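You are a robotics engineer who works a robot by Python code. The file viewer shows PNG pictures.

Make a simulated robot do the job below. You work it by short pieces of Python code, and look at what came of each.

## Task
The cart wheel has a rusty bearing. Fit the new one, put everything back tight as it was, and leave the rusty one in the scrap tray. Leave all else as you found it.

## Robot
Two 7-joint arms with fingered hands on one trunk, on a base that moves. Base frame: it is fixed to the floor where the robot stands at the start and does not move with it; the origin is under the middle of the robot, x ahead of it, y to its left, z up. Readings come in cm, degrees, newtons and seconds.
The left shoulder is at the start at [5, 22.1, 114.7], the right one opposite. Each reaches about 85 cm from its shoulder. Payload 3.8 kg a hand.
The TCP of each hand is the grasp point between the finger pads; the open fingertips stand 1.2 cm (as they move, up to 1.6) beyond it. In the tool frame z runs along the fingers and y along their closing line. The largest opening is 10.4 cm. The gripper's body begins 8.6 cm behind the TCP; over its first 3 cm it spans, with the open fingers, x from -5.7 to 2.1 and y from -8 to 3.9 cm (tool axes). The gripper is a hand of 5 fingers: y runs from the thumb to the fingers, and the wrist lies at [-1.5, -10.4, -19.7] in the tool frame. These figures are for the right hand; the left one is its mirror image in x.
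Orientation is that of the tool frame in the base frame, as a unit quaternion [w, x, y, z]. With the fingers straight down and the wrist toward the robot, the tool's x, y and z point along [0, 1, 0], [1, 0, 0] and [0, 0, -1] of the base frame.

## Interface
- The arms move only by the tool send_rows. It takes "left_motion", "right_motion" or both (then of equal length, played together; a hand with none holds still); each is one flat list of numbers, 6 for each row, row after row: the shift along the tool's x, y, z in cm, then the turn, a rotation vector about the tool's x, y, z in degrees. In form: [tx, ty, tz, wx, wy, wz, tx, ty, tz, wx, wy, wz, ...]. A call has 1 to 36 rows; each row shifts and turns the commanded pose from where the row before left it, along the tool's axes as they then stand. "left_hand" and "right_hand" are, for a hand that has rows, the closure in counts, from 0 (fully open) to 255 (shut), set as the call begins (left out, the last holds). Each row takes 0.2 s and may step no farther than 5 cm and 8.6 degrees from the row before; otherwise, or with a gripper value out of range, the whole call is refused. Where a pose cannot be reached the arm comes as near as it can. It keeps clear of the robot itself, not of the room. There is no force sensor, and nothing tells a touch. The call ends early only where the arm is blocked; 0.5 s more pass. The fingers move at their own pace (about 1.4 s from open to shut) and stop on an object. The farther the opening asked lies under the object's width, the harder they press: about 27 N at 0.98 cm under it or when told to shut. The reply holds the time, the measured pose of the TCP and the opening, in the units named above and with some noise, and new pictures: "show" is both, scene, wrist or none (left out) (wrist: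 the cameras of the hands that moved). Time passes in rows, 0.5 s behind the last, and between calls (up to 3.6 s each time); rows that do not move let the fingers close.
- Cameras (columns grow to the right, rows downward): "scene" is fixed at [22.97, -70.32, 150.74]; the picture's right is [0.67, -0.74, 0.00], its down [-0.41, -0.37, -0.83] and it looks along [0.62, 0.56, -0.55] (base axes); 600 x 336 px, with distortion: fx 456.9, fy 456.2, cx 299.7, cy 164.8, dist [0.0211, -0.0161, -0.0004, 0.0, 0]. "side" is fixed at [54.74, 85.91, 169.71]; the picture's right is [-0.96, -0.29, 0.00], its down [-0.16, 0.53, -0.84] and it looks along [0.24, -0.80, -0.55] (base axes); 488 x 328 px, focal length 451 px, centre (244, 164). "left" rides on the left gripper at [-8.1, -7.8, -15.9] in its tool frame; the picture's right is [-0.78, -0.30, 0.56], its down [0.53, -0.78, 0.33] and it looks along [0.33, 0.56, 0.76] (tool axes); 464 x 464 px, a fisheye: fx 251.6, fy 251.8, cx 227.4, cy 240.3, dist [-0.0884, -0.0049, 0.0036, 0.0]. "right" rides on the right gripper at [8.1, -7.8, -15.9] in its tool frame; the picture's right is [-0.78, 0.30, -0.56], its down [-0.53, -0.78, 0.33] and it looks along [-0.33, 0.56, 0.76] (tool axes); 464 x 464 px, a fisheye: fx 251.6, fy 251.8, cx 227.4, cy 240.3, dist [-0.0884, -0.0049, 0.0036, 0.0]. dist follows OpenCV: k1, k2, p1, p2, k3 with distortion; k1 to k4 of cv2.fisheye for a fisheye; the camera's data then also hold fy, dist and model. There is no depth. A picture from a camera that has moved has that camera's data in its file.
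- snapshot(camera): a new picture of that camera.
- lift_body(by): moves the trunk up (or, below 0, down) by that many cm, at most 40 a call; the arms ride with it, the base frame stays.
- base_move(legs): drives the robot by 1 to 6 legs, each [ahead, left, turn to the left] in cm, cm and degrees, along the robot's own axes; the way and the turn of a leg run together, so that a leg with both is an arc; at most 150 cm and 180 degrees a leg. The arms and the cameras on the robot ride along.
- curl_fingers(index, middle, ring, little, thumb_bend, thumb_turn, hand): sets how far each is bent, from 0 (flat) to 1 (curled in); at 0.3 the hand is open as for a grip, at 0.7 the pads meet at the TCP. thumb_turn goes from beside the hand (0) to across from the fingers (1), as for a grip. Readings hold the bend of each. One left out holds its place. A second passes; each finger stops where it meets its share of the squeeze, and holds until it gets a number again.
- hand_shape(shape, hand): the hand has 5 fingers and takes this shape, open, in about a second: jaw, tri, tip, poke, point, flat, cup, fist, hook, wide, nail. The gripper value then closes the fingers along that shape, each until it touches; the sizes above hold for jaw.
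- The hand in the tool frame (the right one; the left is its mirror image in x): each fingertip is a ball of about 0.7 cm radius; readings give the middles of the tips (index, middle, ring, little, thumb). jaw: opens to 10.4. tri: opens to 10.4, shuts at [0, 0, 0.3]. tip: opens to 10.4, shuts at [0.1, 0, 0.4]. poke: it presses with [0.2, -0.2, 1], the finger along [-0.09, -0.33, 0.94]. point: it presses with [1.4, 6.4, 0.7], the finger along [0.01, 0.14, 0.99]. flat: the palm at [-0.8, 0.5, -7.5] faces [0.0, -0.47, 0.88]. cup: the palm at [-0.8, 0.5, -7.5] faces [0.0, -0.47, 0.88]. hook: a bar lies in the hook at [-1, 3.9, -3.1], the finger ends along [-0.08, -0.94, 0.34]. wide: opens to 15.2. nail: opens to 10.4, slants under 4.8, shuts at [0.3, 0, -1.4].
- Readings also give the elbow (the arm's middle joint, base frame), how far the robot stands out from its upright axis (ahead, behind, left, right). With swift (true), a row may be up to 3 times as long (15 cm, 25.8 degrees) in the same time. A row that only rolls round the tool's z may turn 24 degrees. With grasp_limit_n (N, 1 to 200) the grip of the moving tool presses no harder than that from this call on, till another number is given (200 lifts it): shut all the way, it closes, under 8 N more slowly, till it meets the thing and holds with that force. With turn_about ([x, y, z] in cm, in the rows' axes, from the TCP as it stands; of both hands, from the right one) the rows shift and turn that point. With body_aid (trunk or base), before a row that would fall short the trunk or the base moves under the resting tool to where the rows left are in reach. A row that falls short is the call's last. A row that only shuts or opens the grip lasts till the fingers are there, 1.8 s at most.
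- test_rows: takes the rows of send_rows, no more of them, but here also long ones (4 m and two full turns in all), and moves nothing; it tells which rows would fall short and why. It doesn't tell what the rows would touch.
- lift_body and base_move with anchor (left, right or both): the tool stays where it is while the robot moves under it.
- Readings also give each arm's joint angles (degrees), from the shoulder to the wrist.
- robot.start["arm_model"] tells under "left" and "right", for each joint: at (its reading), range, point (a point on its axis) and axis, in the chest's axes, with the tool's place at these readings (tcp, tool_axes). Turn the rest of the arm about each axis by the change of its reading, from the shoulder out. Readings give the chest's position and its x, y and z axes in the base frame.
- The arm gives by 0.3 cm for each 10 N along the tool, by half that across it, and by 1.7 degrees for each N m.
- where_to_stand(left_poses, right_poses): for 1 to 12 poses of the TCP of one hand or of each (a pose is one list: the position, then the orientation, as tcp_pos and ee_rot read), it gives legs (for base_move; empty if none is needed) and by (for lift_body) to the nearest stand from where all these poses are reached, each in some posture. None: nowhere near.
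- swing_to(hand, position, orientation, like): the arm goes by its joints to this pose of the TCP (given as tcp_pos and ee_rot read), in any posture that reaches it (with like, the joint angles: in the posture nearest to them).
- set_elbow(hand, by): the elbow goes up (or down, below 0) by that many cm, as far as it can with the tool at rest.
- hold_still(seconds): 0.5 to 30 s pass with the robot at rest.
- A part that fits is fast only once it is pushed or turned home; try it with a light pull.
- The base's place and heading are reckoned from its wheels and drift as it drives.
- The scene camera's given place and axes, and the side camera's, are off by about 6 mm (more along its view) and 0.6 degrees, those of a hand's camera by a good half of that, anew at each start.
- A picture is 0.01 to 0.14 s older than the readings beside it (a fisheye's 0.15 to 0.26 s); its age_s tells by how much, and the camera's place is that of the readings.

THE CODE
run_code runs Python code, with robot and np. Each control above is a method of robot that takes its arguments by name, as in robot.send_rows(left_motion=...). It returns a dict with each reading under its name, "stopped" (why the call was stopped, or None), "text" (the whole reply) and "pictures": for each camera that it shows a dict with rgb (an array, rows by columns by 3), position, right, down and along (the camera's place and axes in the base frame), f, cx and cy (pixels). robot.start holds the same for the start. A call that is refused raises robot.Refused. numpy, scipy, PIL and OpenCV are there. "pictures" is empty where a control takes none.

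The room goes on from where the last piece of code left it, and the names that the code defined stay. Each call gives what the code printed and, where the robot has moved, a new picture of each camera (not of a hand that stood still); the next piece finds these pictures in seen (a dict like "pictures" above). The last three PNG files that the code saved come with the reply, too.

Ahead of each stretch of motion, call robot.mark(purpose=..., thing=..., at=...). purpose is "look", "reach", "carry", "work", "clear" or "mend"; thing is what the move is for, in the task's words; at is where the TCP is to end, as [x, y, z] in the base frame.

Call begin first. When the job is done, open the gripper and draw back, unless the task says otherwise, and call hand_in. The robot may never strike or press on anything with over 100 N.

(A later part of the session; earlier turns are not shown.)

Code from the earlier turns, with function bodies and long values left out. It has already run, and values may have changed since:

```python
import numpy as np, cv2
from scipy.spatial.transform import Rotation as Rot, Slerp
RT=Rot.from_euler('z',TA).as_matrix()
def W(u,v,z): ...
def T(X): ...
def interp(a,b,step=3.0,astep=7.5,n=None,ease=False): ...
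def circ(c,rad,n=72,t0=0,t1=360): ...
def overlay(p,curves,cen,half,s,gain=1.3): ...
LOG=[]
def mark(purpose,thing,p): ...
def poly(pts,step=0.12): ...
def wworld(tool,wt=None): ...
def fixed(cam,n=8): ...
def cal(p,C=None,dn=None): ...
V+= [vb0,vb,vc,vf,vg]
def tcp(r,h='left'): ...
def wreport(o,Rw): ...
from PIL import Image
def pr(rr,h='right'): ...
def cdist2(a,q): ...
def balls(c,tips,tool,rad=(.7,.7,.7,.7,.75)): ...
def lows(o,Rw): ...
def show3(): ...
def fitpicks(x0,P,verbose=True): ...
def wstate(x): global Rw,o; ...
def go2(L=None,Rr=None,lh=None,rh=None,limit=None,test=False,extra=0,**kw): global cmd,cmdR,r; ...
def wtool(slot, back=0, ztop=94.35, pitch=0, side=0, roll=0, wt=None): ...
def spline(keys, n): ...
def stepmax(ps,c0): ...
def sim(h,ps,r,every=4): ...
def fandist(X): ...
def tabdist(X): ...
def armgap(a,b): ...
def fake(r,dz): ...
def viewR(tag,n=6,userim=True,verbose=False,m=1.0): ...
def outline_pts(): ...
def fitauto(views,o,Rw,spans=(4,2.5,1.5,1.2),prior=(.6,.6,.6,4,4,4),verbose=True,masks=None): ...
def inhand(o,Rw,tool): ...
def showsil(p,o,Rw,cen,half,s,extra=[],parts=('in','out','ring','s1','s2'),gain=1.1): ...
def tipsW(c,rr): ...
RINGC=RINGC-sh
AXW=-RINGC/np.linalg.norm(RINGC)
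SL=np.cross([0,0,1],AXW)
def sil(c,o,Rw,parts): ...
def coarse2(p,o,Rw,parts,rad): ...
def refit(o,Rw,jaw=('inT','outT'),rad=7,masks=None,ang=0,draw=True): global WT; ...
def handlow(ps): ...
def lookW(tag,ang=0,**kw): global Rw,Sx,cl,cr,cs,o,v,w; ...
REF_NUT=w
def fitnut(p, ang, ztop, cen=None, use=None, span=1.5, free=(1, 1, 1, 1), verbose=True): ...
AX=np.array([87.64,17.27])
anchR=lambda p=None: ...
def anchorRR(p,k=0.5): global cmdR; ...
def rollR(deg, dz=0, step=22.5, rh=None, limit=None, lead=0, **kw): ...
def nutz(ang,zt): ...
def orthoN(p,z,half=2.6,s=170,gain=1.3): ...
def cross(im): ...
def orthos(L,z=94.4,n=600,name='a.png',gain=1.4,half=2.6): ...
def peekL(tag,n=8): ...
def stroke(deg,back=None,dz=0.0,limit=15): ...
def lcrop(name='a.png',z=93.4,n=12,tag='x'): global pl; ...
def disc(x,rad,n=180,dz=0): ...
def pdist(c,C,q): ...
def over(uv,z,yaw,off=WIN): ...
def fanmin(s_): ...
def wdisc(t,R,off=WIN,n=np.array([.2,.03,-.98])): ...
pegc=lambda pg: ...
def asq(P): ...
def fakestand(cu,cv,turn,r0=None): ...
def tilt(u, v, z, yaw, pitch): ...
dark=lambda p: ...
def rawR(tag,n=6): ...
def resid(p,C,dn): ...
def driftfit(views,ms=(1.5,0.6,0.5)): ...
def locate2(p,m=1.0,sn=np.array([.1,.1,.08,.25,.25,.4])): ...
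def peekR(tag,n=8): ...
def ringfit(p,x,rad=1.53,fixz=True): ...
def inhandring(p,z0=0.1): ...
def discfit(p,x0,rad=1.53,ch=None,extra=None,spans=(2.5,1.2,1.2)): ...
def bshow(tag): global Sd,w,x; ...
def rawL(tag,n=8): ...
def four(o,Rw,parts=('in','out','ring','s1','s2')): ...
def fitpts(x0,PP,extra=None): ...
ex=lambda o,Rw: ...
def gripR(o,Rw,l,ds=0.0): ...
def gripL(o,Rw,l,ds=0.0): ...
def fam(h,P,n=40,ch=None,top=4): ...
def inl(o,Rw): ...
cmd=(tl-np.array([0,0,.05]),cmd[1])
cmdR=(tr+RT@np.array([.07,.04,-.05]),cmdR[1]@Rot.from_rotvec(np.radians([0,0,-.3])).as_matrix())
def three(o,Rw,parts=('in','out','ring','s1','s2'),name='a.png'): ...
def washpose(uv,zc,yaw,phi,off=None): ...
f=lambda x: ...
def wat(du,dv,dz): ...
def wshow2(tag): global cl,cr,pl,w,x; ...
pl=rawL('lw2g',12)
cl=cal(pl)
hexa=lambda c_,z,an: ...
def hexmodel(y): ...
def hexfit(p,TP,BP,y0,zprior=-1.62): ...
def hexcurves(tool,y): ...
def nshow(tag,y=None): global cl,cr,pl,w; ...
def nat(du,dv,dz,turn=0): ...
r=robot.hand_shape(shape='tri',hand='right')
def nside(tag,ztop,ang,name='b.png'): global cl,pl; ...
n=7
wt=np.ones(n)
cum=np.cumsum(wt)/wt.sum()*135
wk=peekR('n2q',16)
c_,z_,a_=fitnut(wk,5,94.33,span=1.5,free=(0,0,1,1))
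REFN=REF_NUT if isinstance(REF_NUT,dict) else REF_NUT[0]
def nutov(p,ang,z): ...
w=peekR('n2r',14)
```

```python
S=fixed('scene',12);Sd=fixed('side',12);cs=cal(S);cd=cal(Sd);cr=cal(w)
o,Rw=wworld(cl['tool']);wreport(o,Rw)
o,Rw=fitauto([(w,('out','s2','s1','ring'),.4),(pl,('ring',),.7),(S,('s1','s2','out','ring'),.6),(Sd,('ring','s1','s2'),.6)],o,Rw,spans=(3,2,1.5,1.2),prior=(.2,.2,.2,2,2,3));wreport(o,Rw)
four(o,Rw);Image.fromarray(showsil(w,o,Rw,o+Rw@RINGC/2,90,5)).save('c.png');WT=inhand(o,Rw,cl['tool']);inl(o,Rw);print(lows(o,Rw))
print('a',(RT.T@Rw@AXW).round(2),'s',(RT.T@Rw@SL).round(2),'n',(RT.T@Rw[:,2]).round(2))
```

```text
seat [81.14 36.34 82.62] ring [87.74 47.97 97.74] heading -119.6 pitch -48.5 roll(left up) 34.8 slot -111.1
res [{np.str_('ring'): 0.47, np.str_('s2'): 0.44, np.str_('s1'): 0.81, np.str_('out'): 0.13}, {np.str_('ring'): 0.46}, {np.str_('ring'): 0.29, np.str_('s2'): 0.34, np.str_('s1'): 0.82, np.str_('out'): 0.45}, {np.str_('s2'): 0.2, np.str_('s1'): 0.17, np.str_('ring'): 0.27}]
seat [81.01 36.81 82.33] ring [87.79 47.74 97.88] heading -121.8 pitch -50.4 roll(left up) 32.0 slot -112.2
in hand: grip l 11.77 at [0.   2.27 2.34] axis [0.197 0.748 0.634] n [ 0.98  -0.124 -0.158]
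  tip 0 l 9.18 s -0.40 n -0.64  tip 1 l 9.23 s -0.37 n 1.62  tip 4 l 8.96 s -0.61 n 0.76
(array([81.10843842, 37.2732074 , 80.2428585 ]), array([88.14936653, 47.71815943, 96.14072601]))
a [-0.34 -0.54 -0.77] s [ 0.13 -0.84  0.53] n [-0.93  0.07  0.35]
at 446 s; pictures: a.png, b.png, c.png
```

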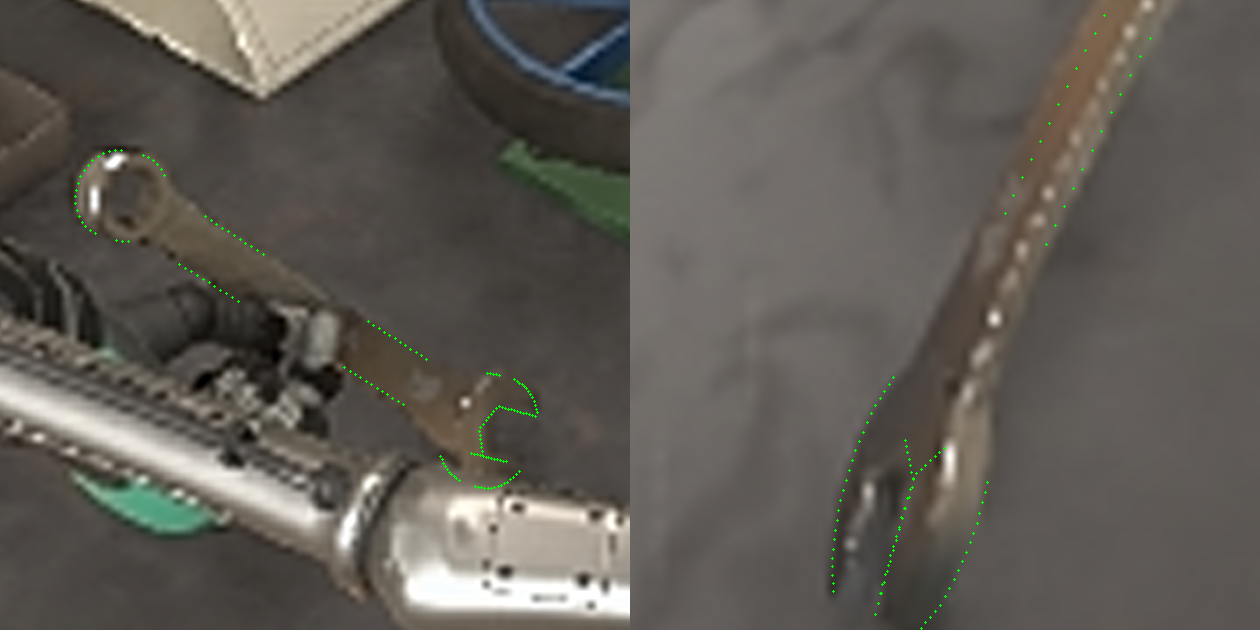

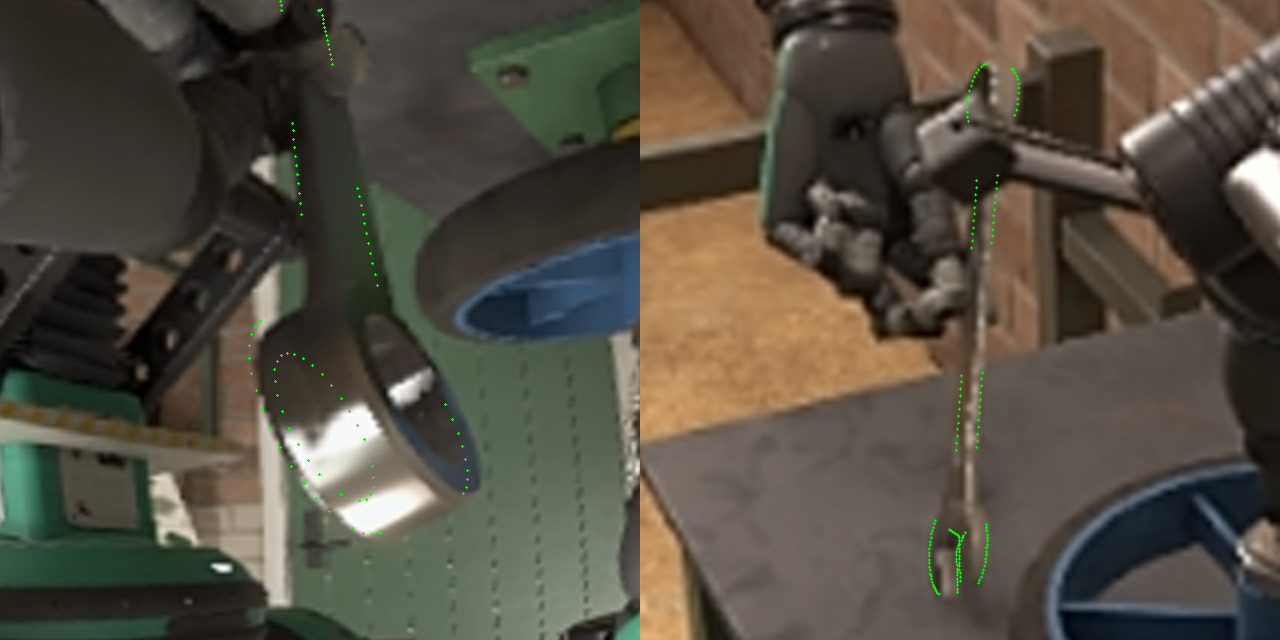

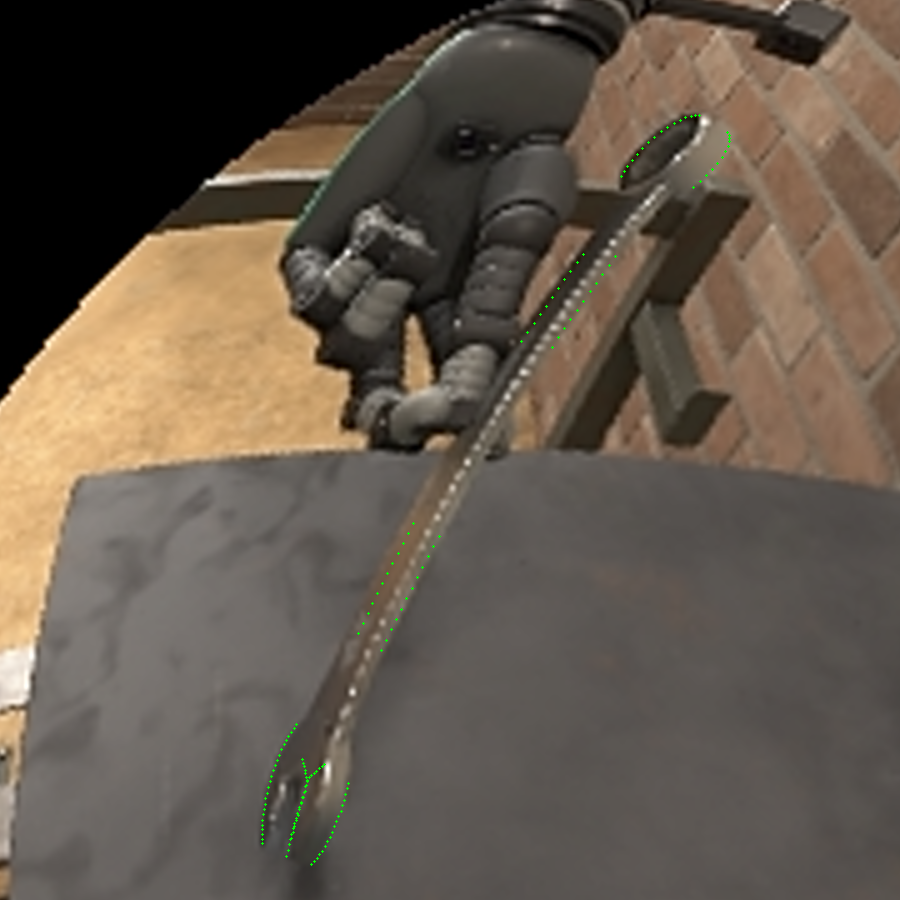

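```python
HS=np.array([[.9,2.7,.4,.8],[-.9,2.7,.4,.8],[.9,3.8,-1.3,.9],[-.9,3.8,-1.3,.9],[1,4.6,-3.2,1],[-1,4.6,-3.2,1],[1,3,-7,1.3],[-1,3,-7,1.3],[-2.7,2.5,-3.8,1.1],[-4.4,2.2,-4.6,1.1],[-2.7,.3,-4.2,1],[-4.2,.2,-5,1],[-4.2,1.5,-8,1.6],[0,-2.7,.3,.8],[0,-3.4,-2,1],[0,-4,-4.5,1.3],[.2,-4.5,-8,2.1],[-2,-1,-10,3.6],[-1.5,-4,-13,3.8],[-1.5,-7,-16.5,3.8],[-1.5,-10.4,-19.7,4.8],[8.1,-7.8,-16.5,2.4],[4,-8,-17,1.2]])
def hsph(h,P):
    H=HS.copy()
    if h=='left':H[:,0]*=-1
    return np.array([T(X) for X in P[0]+H[:,:3]@P[1].T]),H[:,3]
def wsph(o,Rw):
    L_=np.r_[0,np.arange(2.5,17.5,1.5),19.7];rr_=np.r_[1.6,np.full(len(L_)-2,1.0),2.3];return np.array([T(o+Rw@(RINGC+l*AXW+[0,0,-.4])) for l in L_]),rr_
def gap(A,B):return (np.linalg.norm(A[0][:,None]-B[0][None],axis=2)-A[1][:,None]-B[1][None]).min()
def roomgap(A):
    X,rr_=A;rad=np.linalg.norm(X[:,:2]-AX,axis=1)
    d1=np.hypot(np.maximum(rad-11,0),np.maximum(X[:,2]-90.7,0));d2=np.hypot(np.maximum(rad-2.3,0),np.maximum(X[:,2]-94.62,0));d3=X[:,2]-80.2
    d4=np.hypot((58.69+.5786*np.minimum(X[:,2],105.5)-X[:,0])*.866,np.maximum(X[:,1]-27,0)+np.maximum(X[:,2]-105.5,0))
    return [round(float((d-rr_).min()),1) for d in(d1,d2,d3,d4)]
LG=(cmd[0]+RT@np.array([-.8,-1.8,8.2]),cmd[1]);dL=LG[0]-cmd[0]
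Pt=gripR(o+dL,Rw,12.6);Pp=(Pt[0]-4.0*Pt[1][:,2],Pt[1]);print('take',T(Pt[0]).round(1),roomgap(hsph('right',Pt)),'hands',gap(hsph('right',Pt),hsph('left',LG)))
U1=(cmdR[0]+[0,0,2.5],cmdR[1])
mid=interp(U1,Pp,n=2)[0];mid=(mid[0]+RT@np.array([-1,-2.5,3.2]),mid[1])
ps=[cmdR,cmdR,(cmdR[0]+[0,0,1],cmdR[1]),U1]+spline([U1,mid,(Pp[0]-2.0*Pt[1][:,2]+[0,0,.3],Pp[1]),Pp],16);n=len(ps)
f=(1-np.cos(np.pi*np.minimum(np.arange(1,n+1)/14,1)))/2;psL=[(cmd[0]+dL*k,cmd[1]) for k in f]
print(stepmax(ps,cmdR));sR=sim('right',ps,r,4);sL=sim('left',psL,r,20)
for i in range(3,n,2):print(i,roomgap(hsph('right',ps[i])),'wrench %.1f'%gap(hsph('right',ps[i]),wsph(o+dL*f[i],Rw)),'hands %.1f'%gap(hsph('right',ps[i]),hsph('left',psL[i])))
go2(psL+[LG]*4,ps+interp(Pp,Pt,n=4),test=True)
```

```text
take [83.2 38.8 96.4] [4.9, 8.7, 13.4, 23.4] hands 1.2276868209432752
(np.float64(2.3), np.float64(7.4))
3 [88. 17. 97.] m 38 e 0.0 [ 97.  15. -89.  98.  65. -64.  46.] el [ 75. -23. 116.] wr [ 81.   9. 117.]
7 [86. 21. 99.] m 36 e 0.0 [ 95.  13. -85.  99.  64. -64.  64.] el [ 75. -23. 115.] wr [ 80.  10. 118.]
11 [ 85.  24. 101.] m 34 e 0.0 [ 91.  11. -80. 100.  60. -64.  88.] el [ 75. -22. 113.] wr [ 79.  11. 118.]
15 [ 84.  29. 102.] m 29 e 0.0 [ 84.   6. -78.  99.  49. -63. 117.] el [ 74. -19. 110.] wr [ 78.  13. 116.]
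19 [84. 35. 99.] m 19 e 0.0 [ 78.  -4. -81.  89.  39. -59. 130.] el [ 73. -14. 107.] wr [ 76.  19. 112.]
19 [84. 42. 99.] m 7 e 0.0 [  30.   71.  -10.   80.  117. -108.  104.] el [ 52.  53. 108.] wr [ 84.  60. 113.]
3 [5.2, 1.4, 15.7, 20.2] wrench 19.3 hands 20.6
5 [6.0, 2.2, 16.5, 21.2] wrench 17.5 hands 19.3
7 [7.0, 3.4, 17.5, 22.2] wrench 15.6 hands 17.5
9 [7.9, 5.0, 18.4, 23.0] wrench 13.8 hands 15.5
11 [8.7, 6.6, 19.2, 23.5] wrench 12.5 hands 13.6
13 [9.2, 6.5, 19.7, 23.8] wrench 11.5 hands 11.8
15 [9.0, 6.2, 19.5, 23.8] wrench 9.6 hands 9.7
17 [7.5, 6.4, 18.0, 23.4] wrench 6.5 hands 6.9
19 [5.1, 6.9, 15.5, 23.1] wrench 3.0 hands 4.6
24 rows: every row is in reach
left fingertips at the last pose, as now bent (base frame): [[94.1, 5.5, 98.5], [92.2, 6.4, 99.2], [93.2, 13.0, 101.3], [92.4, 13.7, 101.8], [93.1, 6.4, 99.0]]
right fingertips at the last pose, as now bent (base frame): [[92.7, 4.1, 96.5], [91.8, 3.3, 95.1], [88.2, -2.1, 98.2], [87.5, -3.0, 97.6], [90.0, 4.4, 96.5]]
at 446 s; pictures: scene, side
```

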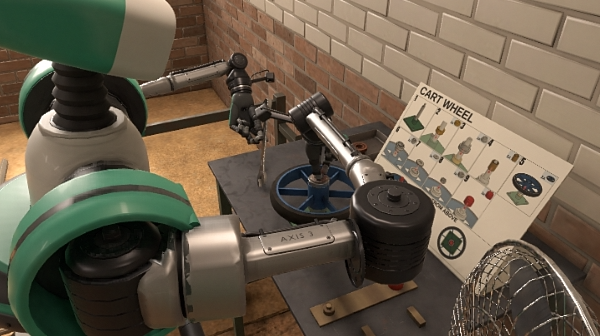

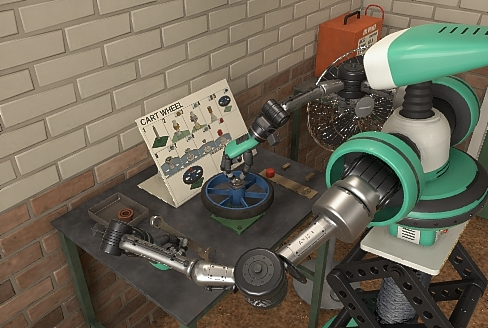

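```python
mark('reach','wrench',Pt[0]);go2(psL,ps,rh=172);pr(r);pr(r,'left')
def lookall(tag,n=12):
    global w,pl,S,Sd,cr,cl,cs,cd
    w=peekR(tag,n);pl=rawL('l'+tag,n);locate2(pl);S=fixed('scene',n);Sd=fixed('side',n);cr,cl,cs,cd=cal(w),cal(pl),cal(S),cal(Sd);print('L tool',T(cl['tool'][0]).round(2),'-cmd',T(cl['tool'][0]-cmd[0]).round(2),len(pl['obs']),len(pl['rim']))
lookall('h0');o,Rw=wworld(cl['tool']);wreport(o,Rw)
def rtips(c):return balls(c,r['right_fingertips'][:2]+[r['right_fingertips'][4]],cr['tool'],(.7,.7,.75))
def ltips(c):return balls(c,r['left_fingertips'][:2]+[r['left_fingertips'][4]],cl['tool'],(.7,.7,.75))
PARTS=('in','out','ring','s1','s2')
def four2(o,Rw):
    m_=o+Rw@(RINGC+11*AXW)
    Image.fromarray(showsil(w,o,Rw,m_,130,4,rtips(cr)+ltips(cr),PARTS)).save('a.png')
    Image.fromarray(np.hstack([cv2.resize(a_,(520,520)) for a_ in(showsil(Sd,o,Rw,m_,48,7,rtips(cd),PARTS),showsil(pl,o,Rw,o+Rw@(RINGC+3*AXW),90,4,rtips(cl),PARTS),showsil(S,o,Rw,m_,53,6,[],PARTS))])).save('b.png')
four2(o,Rw)
```

```text
t 450.8 stopped None | tcp(uvz) [83.9  41.74 99.22] yaw 149.7 z [ 0.041 -0.989 -0.144] | w 0.0 | q [29.4, 71.7, -9.6, 80.5, 117.5, -107.3, 104.5] elbow [ 52.  53. 108.]
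   read-cmd [ 0.01  0.17 -0.11] [ 0.02 -0.25 -0.31] tips [-1.17, 0.62, 0.45] [1.06, 0.36, 0.15] [0.15, 0.42, -0.07]
t 450.8 stopped None | tcp(uvz) [83.4  35.58 98.55] yaw -4.5 z [-0.136  0.836 -0.532] | w 3.35 | q [81.6, -3.5, -83.2, 89.8, 40.5, -58.4, 132.3] elbow [ 74. -14. 108.]
   read-cmd [-0.31  0.12  0.03] [ 0.03 -0.14 -0.15] tips [0.95, 2.32, 0.44] [-0.86, 2.42, 0.37] [0.01, -2.51, 0.26]
450.8 tri 3.35 [0.57, 0.57, 0.95, 0.96, 0.58, 1.0] [[0.95, 2.32, 0.44], [-0.86, 2.42, 0.37], [-2.47, -0.65, -5.49], [-3.68, -0.78, -6.23], [0.01, -2.51, 0.26]]
450.8 tri 0.0 [0.67, 0.71, 1.0, 1.0, 0.77, 1.0] [[-1.17, 0.62, 0.45], [1.06, 0.36, 0.15], [2.39, -0.44, -6.57], [3.62, -0.58, -7.01], [0.15, 0.42, -0.07]]
h0 n 5 rim 28 tool [83.49 35.37 98.53] tool-cmd [-0.22 -0.09  0.  ] [-0.04 -0.18 -0.12]
L tool [83.97 41.47 99.26] -cmd [ 0.08 -0.1  -0.06] 14 20
seat [80.37 34.96 90.45] ring [ 87.16  45.91 105.99] heading -121.8 pitch -50.4 roll(left up) 32.0 slot -112.2
at 451 s; pictures: scene, right, left, side, a.png, b.png
```

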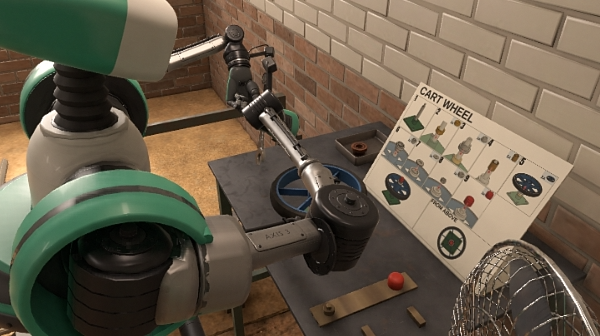

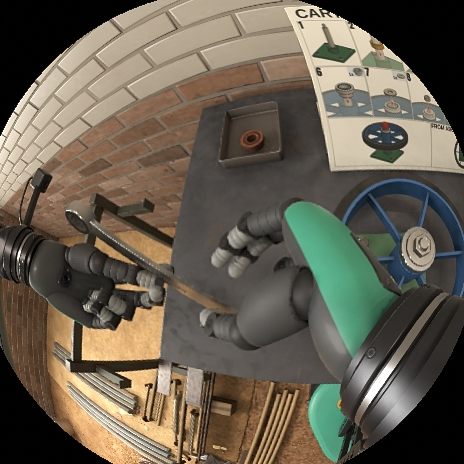

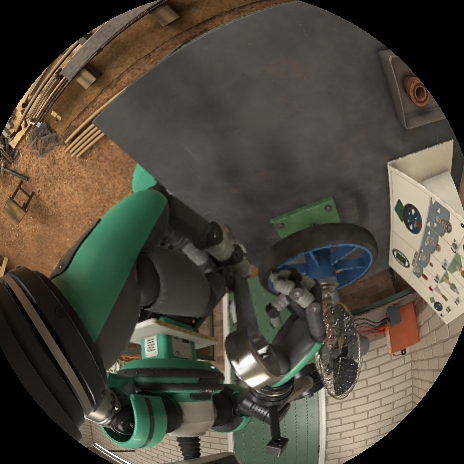

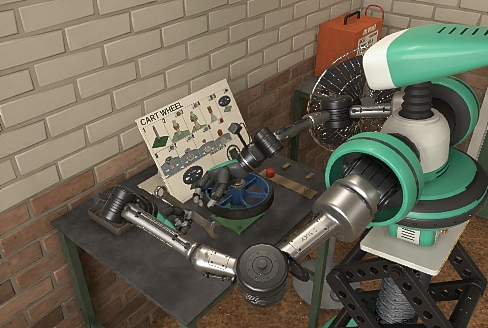

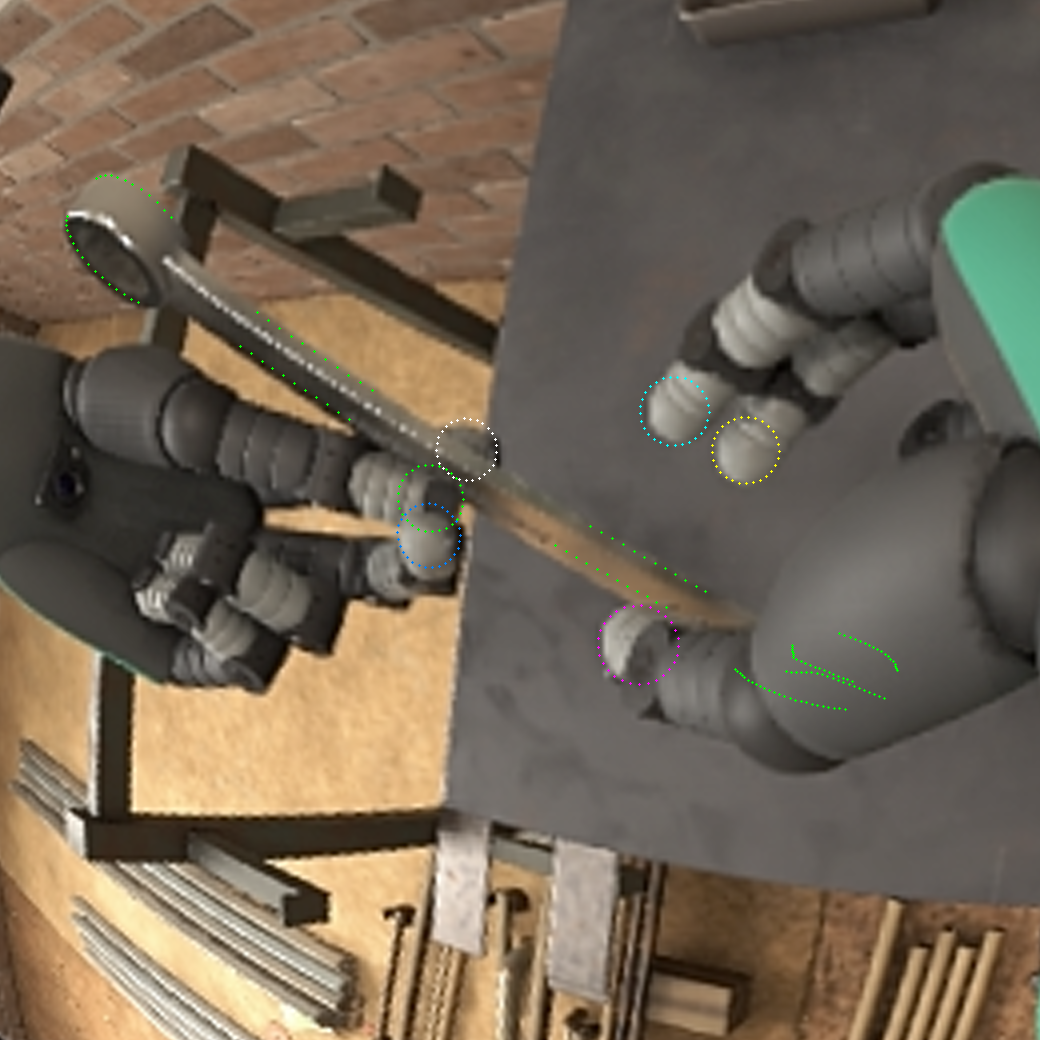

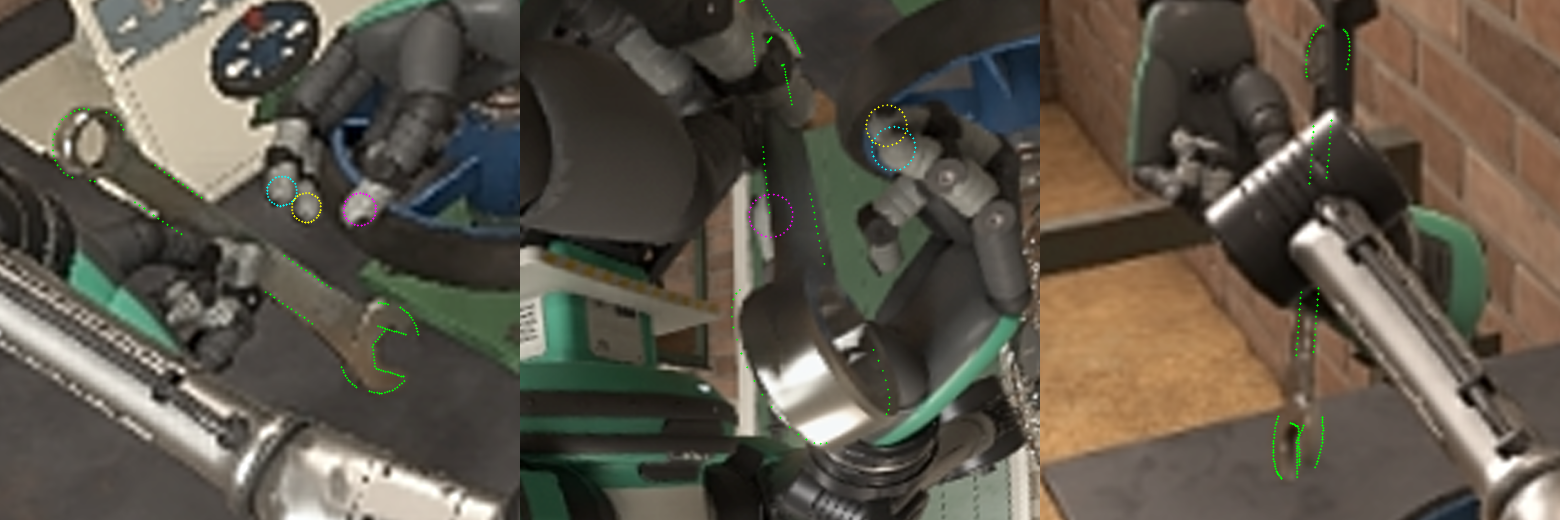

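```python
o,Rw=fitauto([(w,('s2','s1','ring'),.5),(pl,('ring',),.7),(S,('out',),.6),(Sd,('ring','s1','s2','out'),.4)],o,Rw,spans=(2,1.5,1.2),prior=(.15,.15,.15,1,1,2));wreport(o,Rw);WT=inhand(o,Rw,cl['tool']);inl(o,Rw)
Pt=gripR(o,Rw,12.4,-0.08);tr,Rr_=cr['tool'];print('take',T(Pt[0]).round(2),'in tool',(Rr_.T@(Pt[0]-tr)).round(2),np.degrees(Rot.from_matrix(Rr_.T@Pt[1]).as_rotvec()).round(1))
Gt=(Pt[0]+0.7*(cmdR[0]-tr),Pt[1]);go2(None,interp(cmdR,Gt,n=5))
lookall('h1');o,Rw=wworld(cl['tool'])
def inr(o,Rw):
    for k in(0,1,4):
        X=cr['tool'][0]+cr['tool'][1]@np.array(r['right_fingertips'][k]);d=Rw.T@(X-o)-RINGC;print('  Rtip',k,'l %.2f s %.2f n %.2f'%(d@AXW,d@SL,d[2]+.4),end='')
    print()
inr(o,Rw);four2(o,Rw)
```

```text
res [{np.str_('s2'): 0.38, np.str_('s1'): 0.47, np.str_('ring'): 0.18}, {np.str_('ring'): 0.87}, {np.str_('out'): 0.49}, {np.str_('ring'): 0.2, np.str_('s2'): 0.36, np.str_('s1'): 0.21, np.str_('out'): 0.27}]
seat [80.28 34.84 90.59] ring [ 87.15  45.82 106.06] heading -122.0 pitch -50.1 roll(left up) 30.4 slot -111.3
in hand: grip l 11.35 at [0.   1.87 2.14] axis [0.202 0.746 0.635] n [ 0.979 -0.174 -0.106]
  tip 0 l 9.18 s -0.45 n -0.75  tip 1 l 9.24 s -0.58 n 1.51  tip 4 l 8.96 s -0.76 n 0.63
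take [83.35 38.86 96.52] in tool [0.31 0.31 4.  ] [ 4.2 -0.   0.4]
t 452.3 stopped None | tcp(uvz) [83.11 38.94 96.61] yaw -0.5 z [-0.207  0.838 -0.505] | w 3.35 | q [82.2, -8.8, -86.4, 80.3, 45.4, -50.4, 129.3] elbow [ 74. -11. 109.]
   read-cmd [-0.39  0.02  0.09] [ 0.23 -0.1  -0.56] tips [0.95, 2.32, 0.44] [-0.86, 2.42, 0.37] [0.01, -2.51, 0.26]
h1 n 4 rim 21 tool [83.23 38.98 96.42] tool-cmd [-0.27  0.06 -0.11] [ 0.22 -0.37 -0.08]
L tool [83.88 41.46 99.23] -cmd [-0.01 -0.11 -0.1 ] 14 19
  Rtip 0 l 11.45 s -0.36 n -2.32  Rtip 1 l 13.26 s -0.28 n -2.42  Rtip 4 l 12.39 s -0.16 n 2.51
at 452 s; pictures: scene, right, side, a.png, b.png
```

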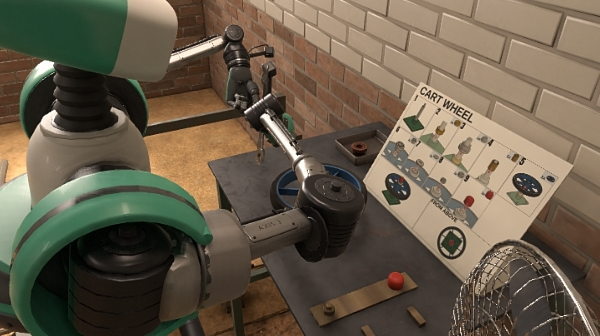

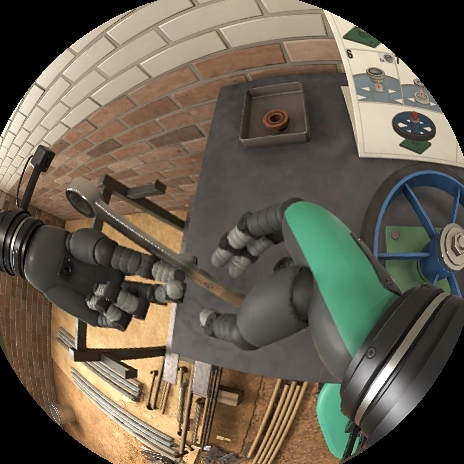

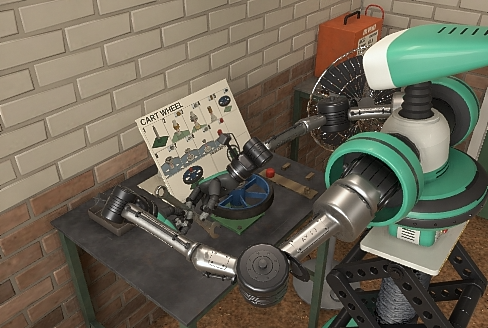

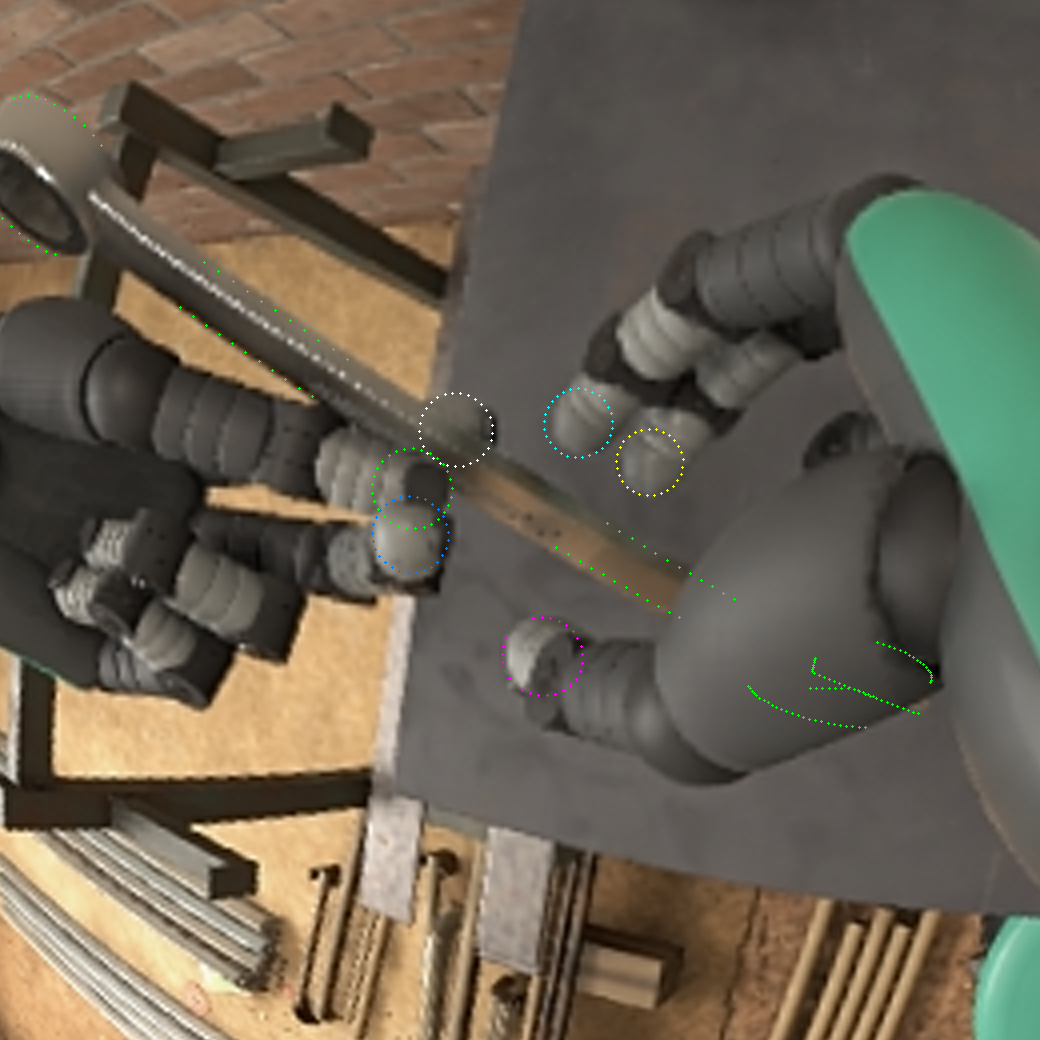

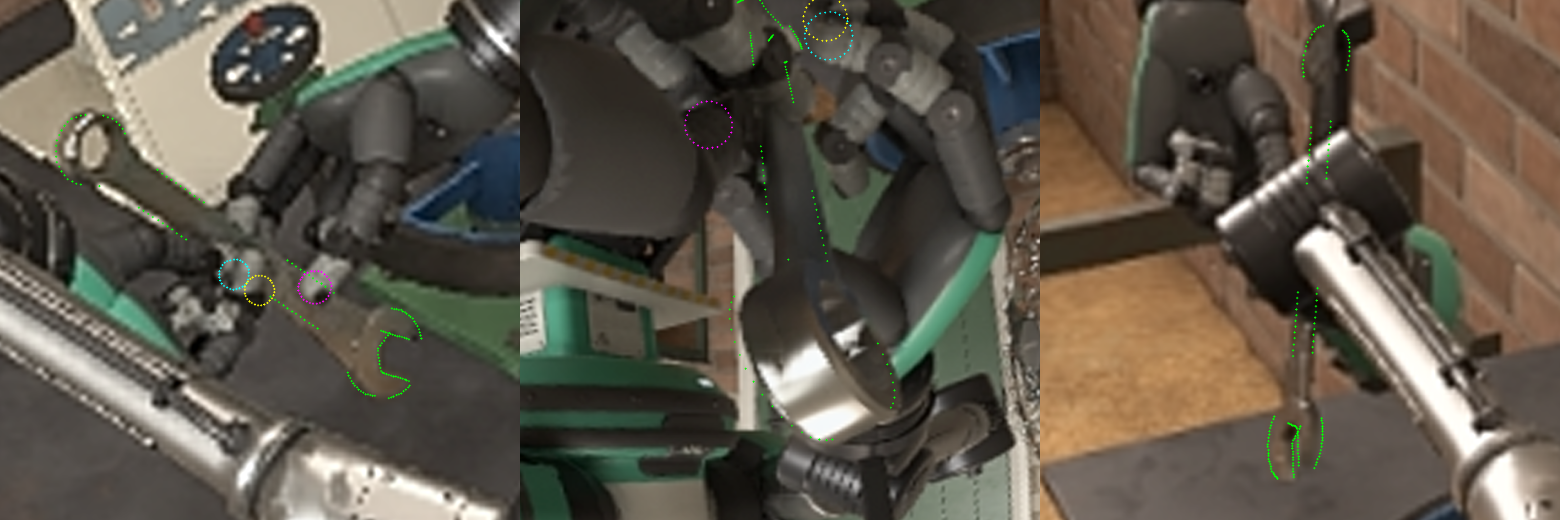

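```python
G=(cmdR[0]-0.12*cmdR[1][:,2],cmdR[1]);go2(None,[G]*5,rh=255,limit=200);pr(r);pr(r,'left')
lookall('h2');o,Rw=wworld(cl['tool']);o,Rw=fitauto([(w,('s1','ring'),.5),(pl,('ring',),.7),(S,('out',),.6),(Sd,('ring','s1','out'),.4)],o,Rw,spans=(2,1.5,1.2),prior=(.15,.15,.15,1,1,3));wreport(o,Rw);inr(o,Rw);inl(o,Rw);four2(o,Rw)
```

```text
t 453.7 stopped None | tcp(uvz) [83.17 38.99 96.65] yaw -0.7 z [-0.205  0.838 -0.506] | w 0.0 | q [82.2, -8.6, -86.4, 80.6, 45.3, -50.5, 129.4] elbow [ 73. -12. 108.]
   read-cmd [-0.35  0.17  0.07] [ 0.11 -0.1  -0.51] tips [0.97, 0.93, 0.36] [-0.74, 0.8, 0.5] [0.05, -0.89, 0.42]
453.7 tri 0.0 [0.67, 0.68, 0.95, 0.96, 0.7, 1.0] [[0.97, 0.93, 0.36], [-0.74, 0.8, 0.5], [-2.47, -0.65, -5.49], [-3.68, -0.78, -6.23], [0.05, -0.89, 0.42]]
453.7 tri 0.0 [0.67, 0.71, 1.0, 1.0, 0.77, 1.0] [[-1.17, 0.62, 0.45], [1.06, 0.36, 0.15], [2.39, -0.44, -6.57], [3.62, -0.58, -7.01], [0.15, 0.42, -0.07]]
h2 n 4 rim 22 tool [83.24 38.78 96.5 ] tool-cmd [-0.29 -0.04 -0.08] [ 0.06 -0.01 -0.41]
L tool [83.88 41.44 99.25] -cmd [-0.02 -0.13 -0.08] 14 25
res [{np.str_('s1'): 0.35, np.str_('ring'): 0.29}, {np.str_('ring'): 0.41}, {np.str_('out'): 0.52}, {np.str_('ring'): 0.25, np.str_('s1'): 0.1, np.str_('out'): 0.25}]
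seat [79.99 34.91 90.55] ring [ 87.17  45.63 106.08] heading -123.8 pitch -50.3 roll(left up) 28.7 slot -112.3
  Rtip 0 l 11.42 s -0.04 n -0.97  Rtip 1 l 13.13 s -0.15 n -0.88  Rtip 4 l 12.37 s -0.14 n 0.83
  tip 0 l 9.14 s -0.44 n -0.79  tip 1 l 9.24 s -0.65 n 1.47  tip 4 l 8.95 s -0.80 n 0.59
at 454 s; pictures: scene, right, side, a.png, b.png
```

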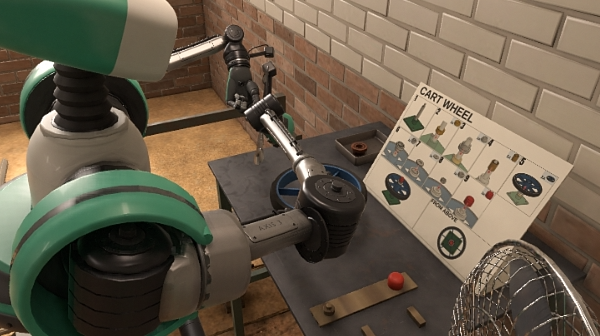

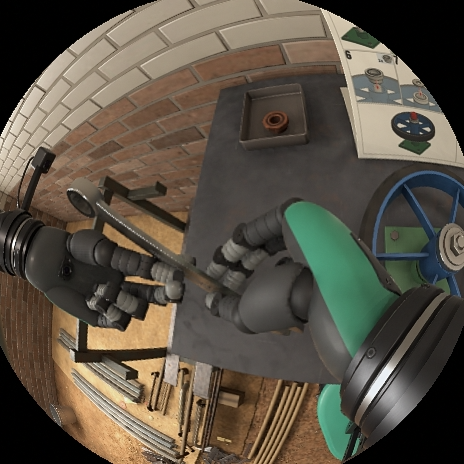

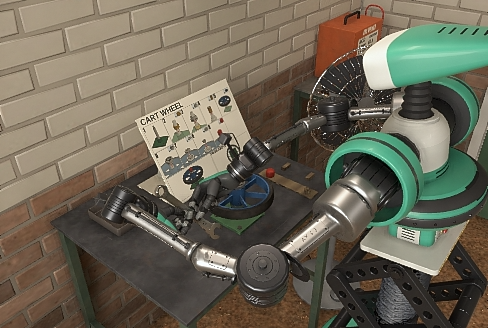

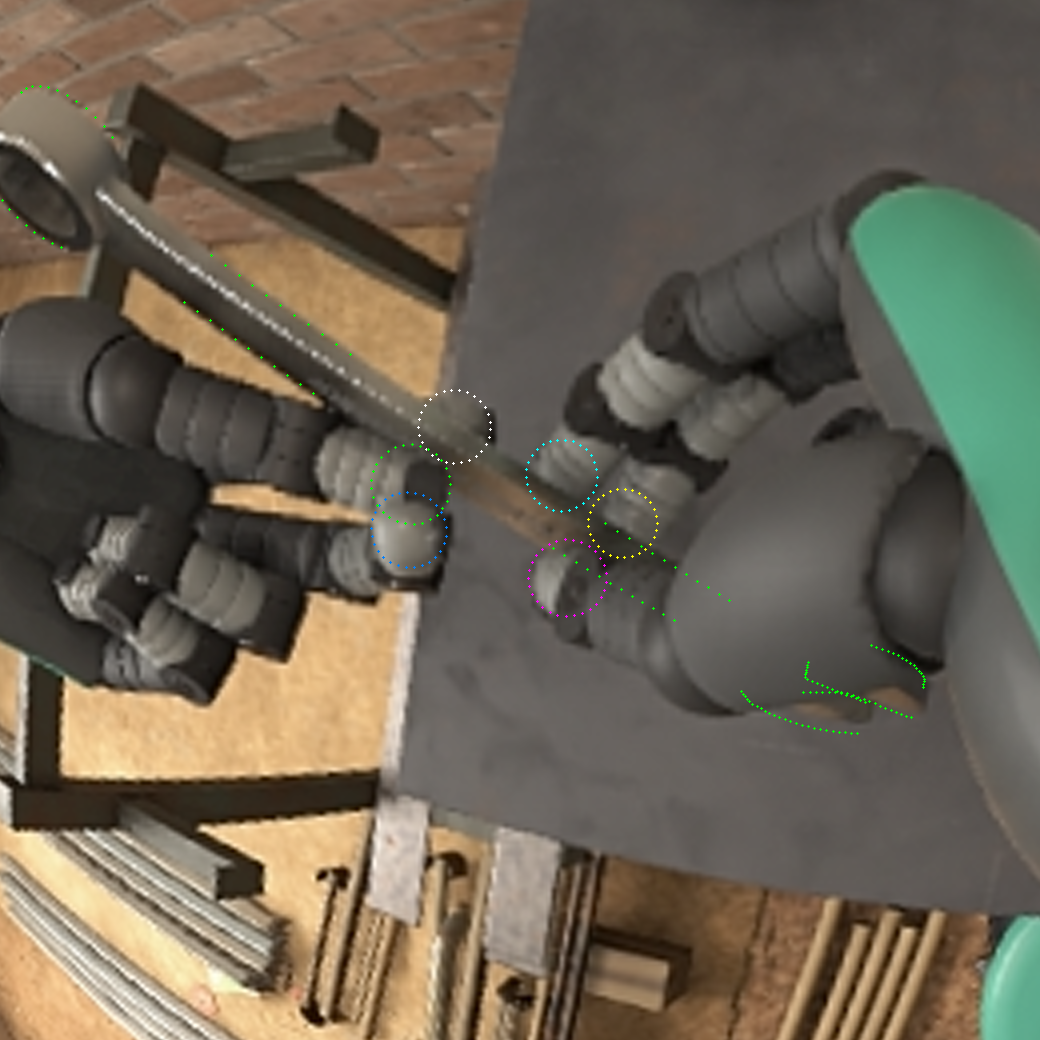

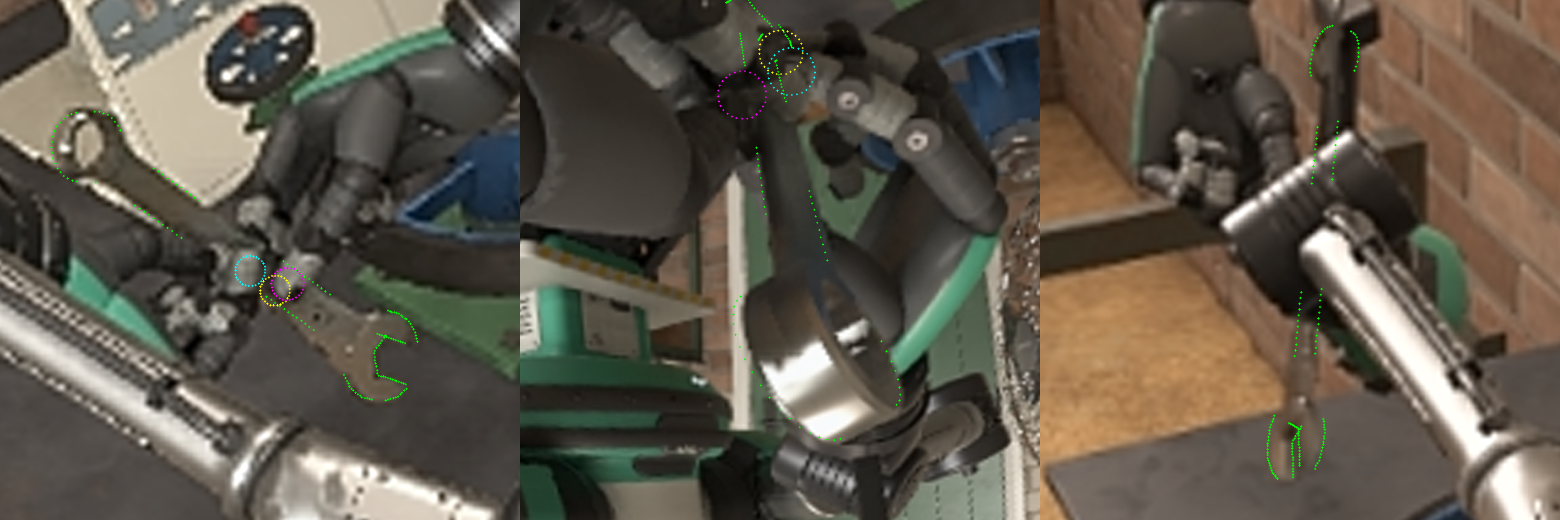

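```python
r=robot.hold_still(seconds=0.5);pr(r)
s_w=Rw@SL;n_w=Rw[:,2];zl=cmd[1][:,2]
L1=(cmd[0]-1.2*zl+0.1*n_w,cmd[1]);L2=(cmd[0]-3.0*zl+.4*n_w+[0,0,.3],cmd[1]);L3=(cmd[0]-6*zl+1.0*n_w+[0,0,1.2],cmd[1])
mark('clear','wrench',L3[0]);go2([cmd,cmd,(cmd[0]-.4*zl,cmd[1]),L1,L2,L3],None,lh=185);pr(r);pr(r,'left')
lookall('h3');o,Rw=fitauto([(w,('s1','ring'),.5),(pl,('ring','s1'),.7),(S,('out',),.6),(Sd,('ring','s1','out'),.4)],o,Rw,spans=(4,2.5,1.5,1.2),prior=(.2,.2,.2,3,3,5));wreport(o,Rw);inr(o,Rw);four2(o,Rw)
```

```text
454.2 tri 0.11 [0.7, 0.7, 0.97, 0.98, 0.7, 1.0] [[0.79, 0.79, 0.39], [-0.7, 0.85, 0.37], [-2.47, -0.7, -5.76], [-3.48, -0.83, -6.4], [-0.02, -0.7, 0.27]]
t 456.7 stopped None | tcp(uvz) [ 82.71  47.83 101.9 ] yaw 149.7 z [ 0.039 -0.989 -0.145] | w 2.85 | q [39.8, 76.2, -18.1, 69.2, 119.2, -114.3, 96.9] elbow [ 52.  53. 111.]
   read-cmd [-0.06  0.33  0.09] [-0.06 -0.16 -0.41] tips [-0.82, 2.15, 0.44] [0.88, 2.15, 0.32] [0.03, -2.32, 0.26]
456.7 tri 0.03 [0.69, 0.7, 1.0, 1.0, 0.7, 1.0] [[0.76, 0.91, 0.44], [-0.88, 0.78, 0.41], [-2.53, -0.49, -6.52], [-3.66, -0.52, -6.98], [-0.14, -0.58, 0.32]]
456.7 tri 2.85 [0.59, 0.59, 0.95, 0.96, 0.59, 1.0] [[-0.82, 2.15, 0.44], [0.88, 2.15, 0.32], [2.51, -0.75, -5.5], [3.65, -0.86, -6.21], [0.03, -2.32, 0.26]]
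h3 n 4 rim 22 tool [83.21 38.82 96.49] tool-cmd [-0.32  0.   -0.1 ] [ 0.04 -0.04 -0.36]
L tool [ 82.75  47.52 101.85] -cmd [-0.02  0.02  0.05] 17 18
res [{np.str_('s1'): 0.35, np.str_('ring'): 0.79}, {np.str_('s1'): 0.94, np.str_('ring'): 0.33}, {np.str_('out'): 0.28}, {np.str_('ring'): 0.32, np.str_('s1'): 0.47, np.str_('out'): 0.26}]
seat [80.05 34.46 90.32] ring [ 86.93  45.55 105.73] heading -121.8 pitch -49.7 roll(left up) 34.5 slot -113.6
  Rtip 0 l 11.24 s -0.49 n -0.82  Rtip 1 l 12.88 s -0.45 n -0.70  Rtip 4 l 12.16 s -0.14 n 0.63
at 457 s; pictures: scene, left, side, a.png, b.png
```

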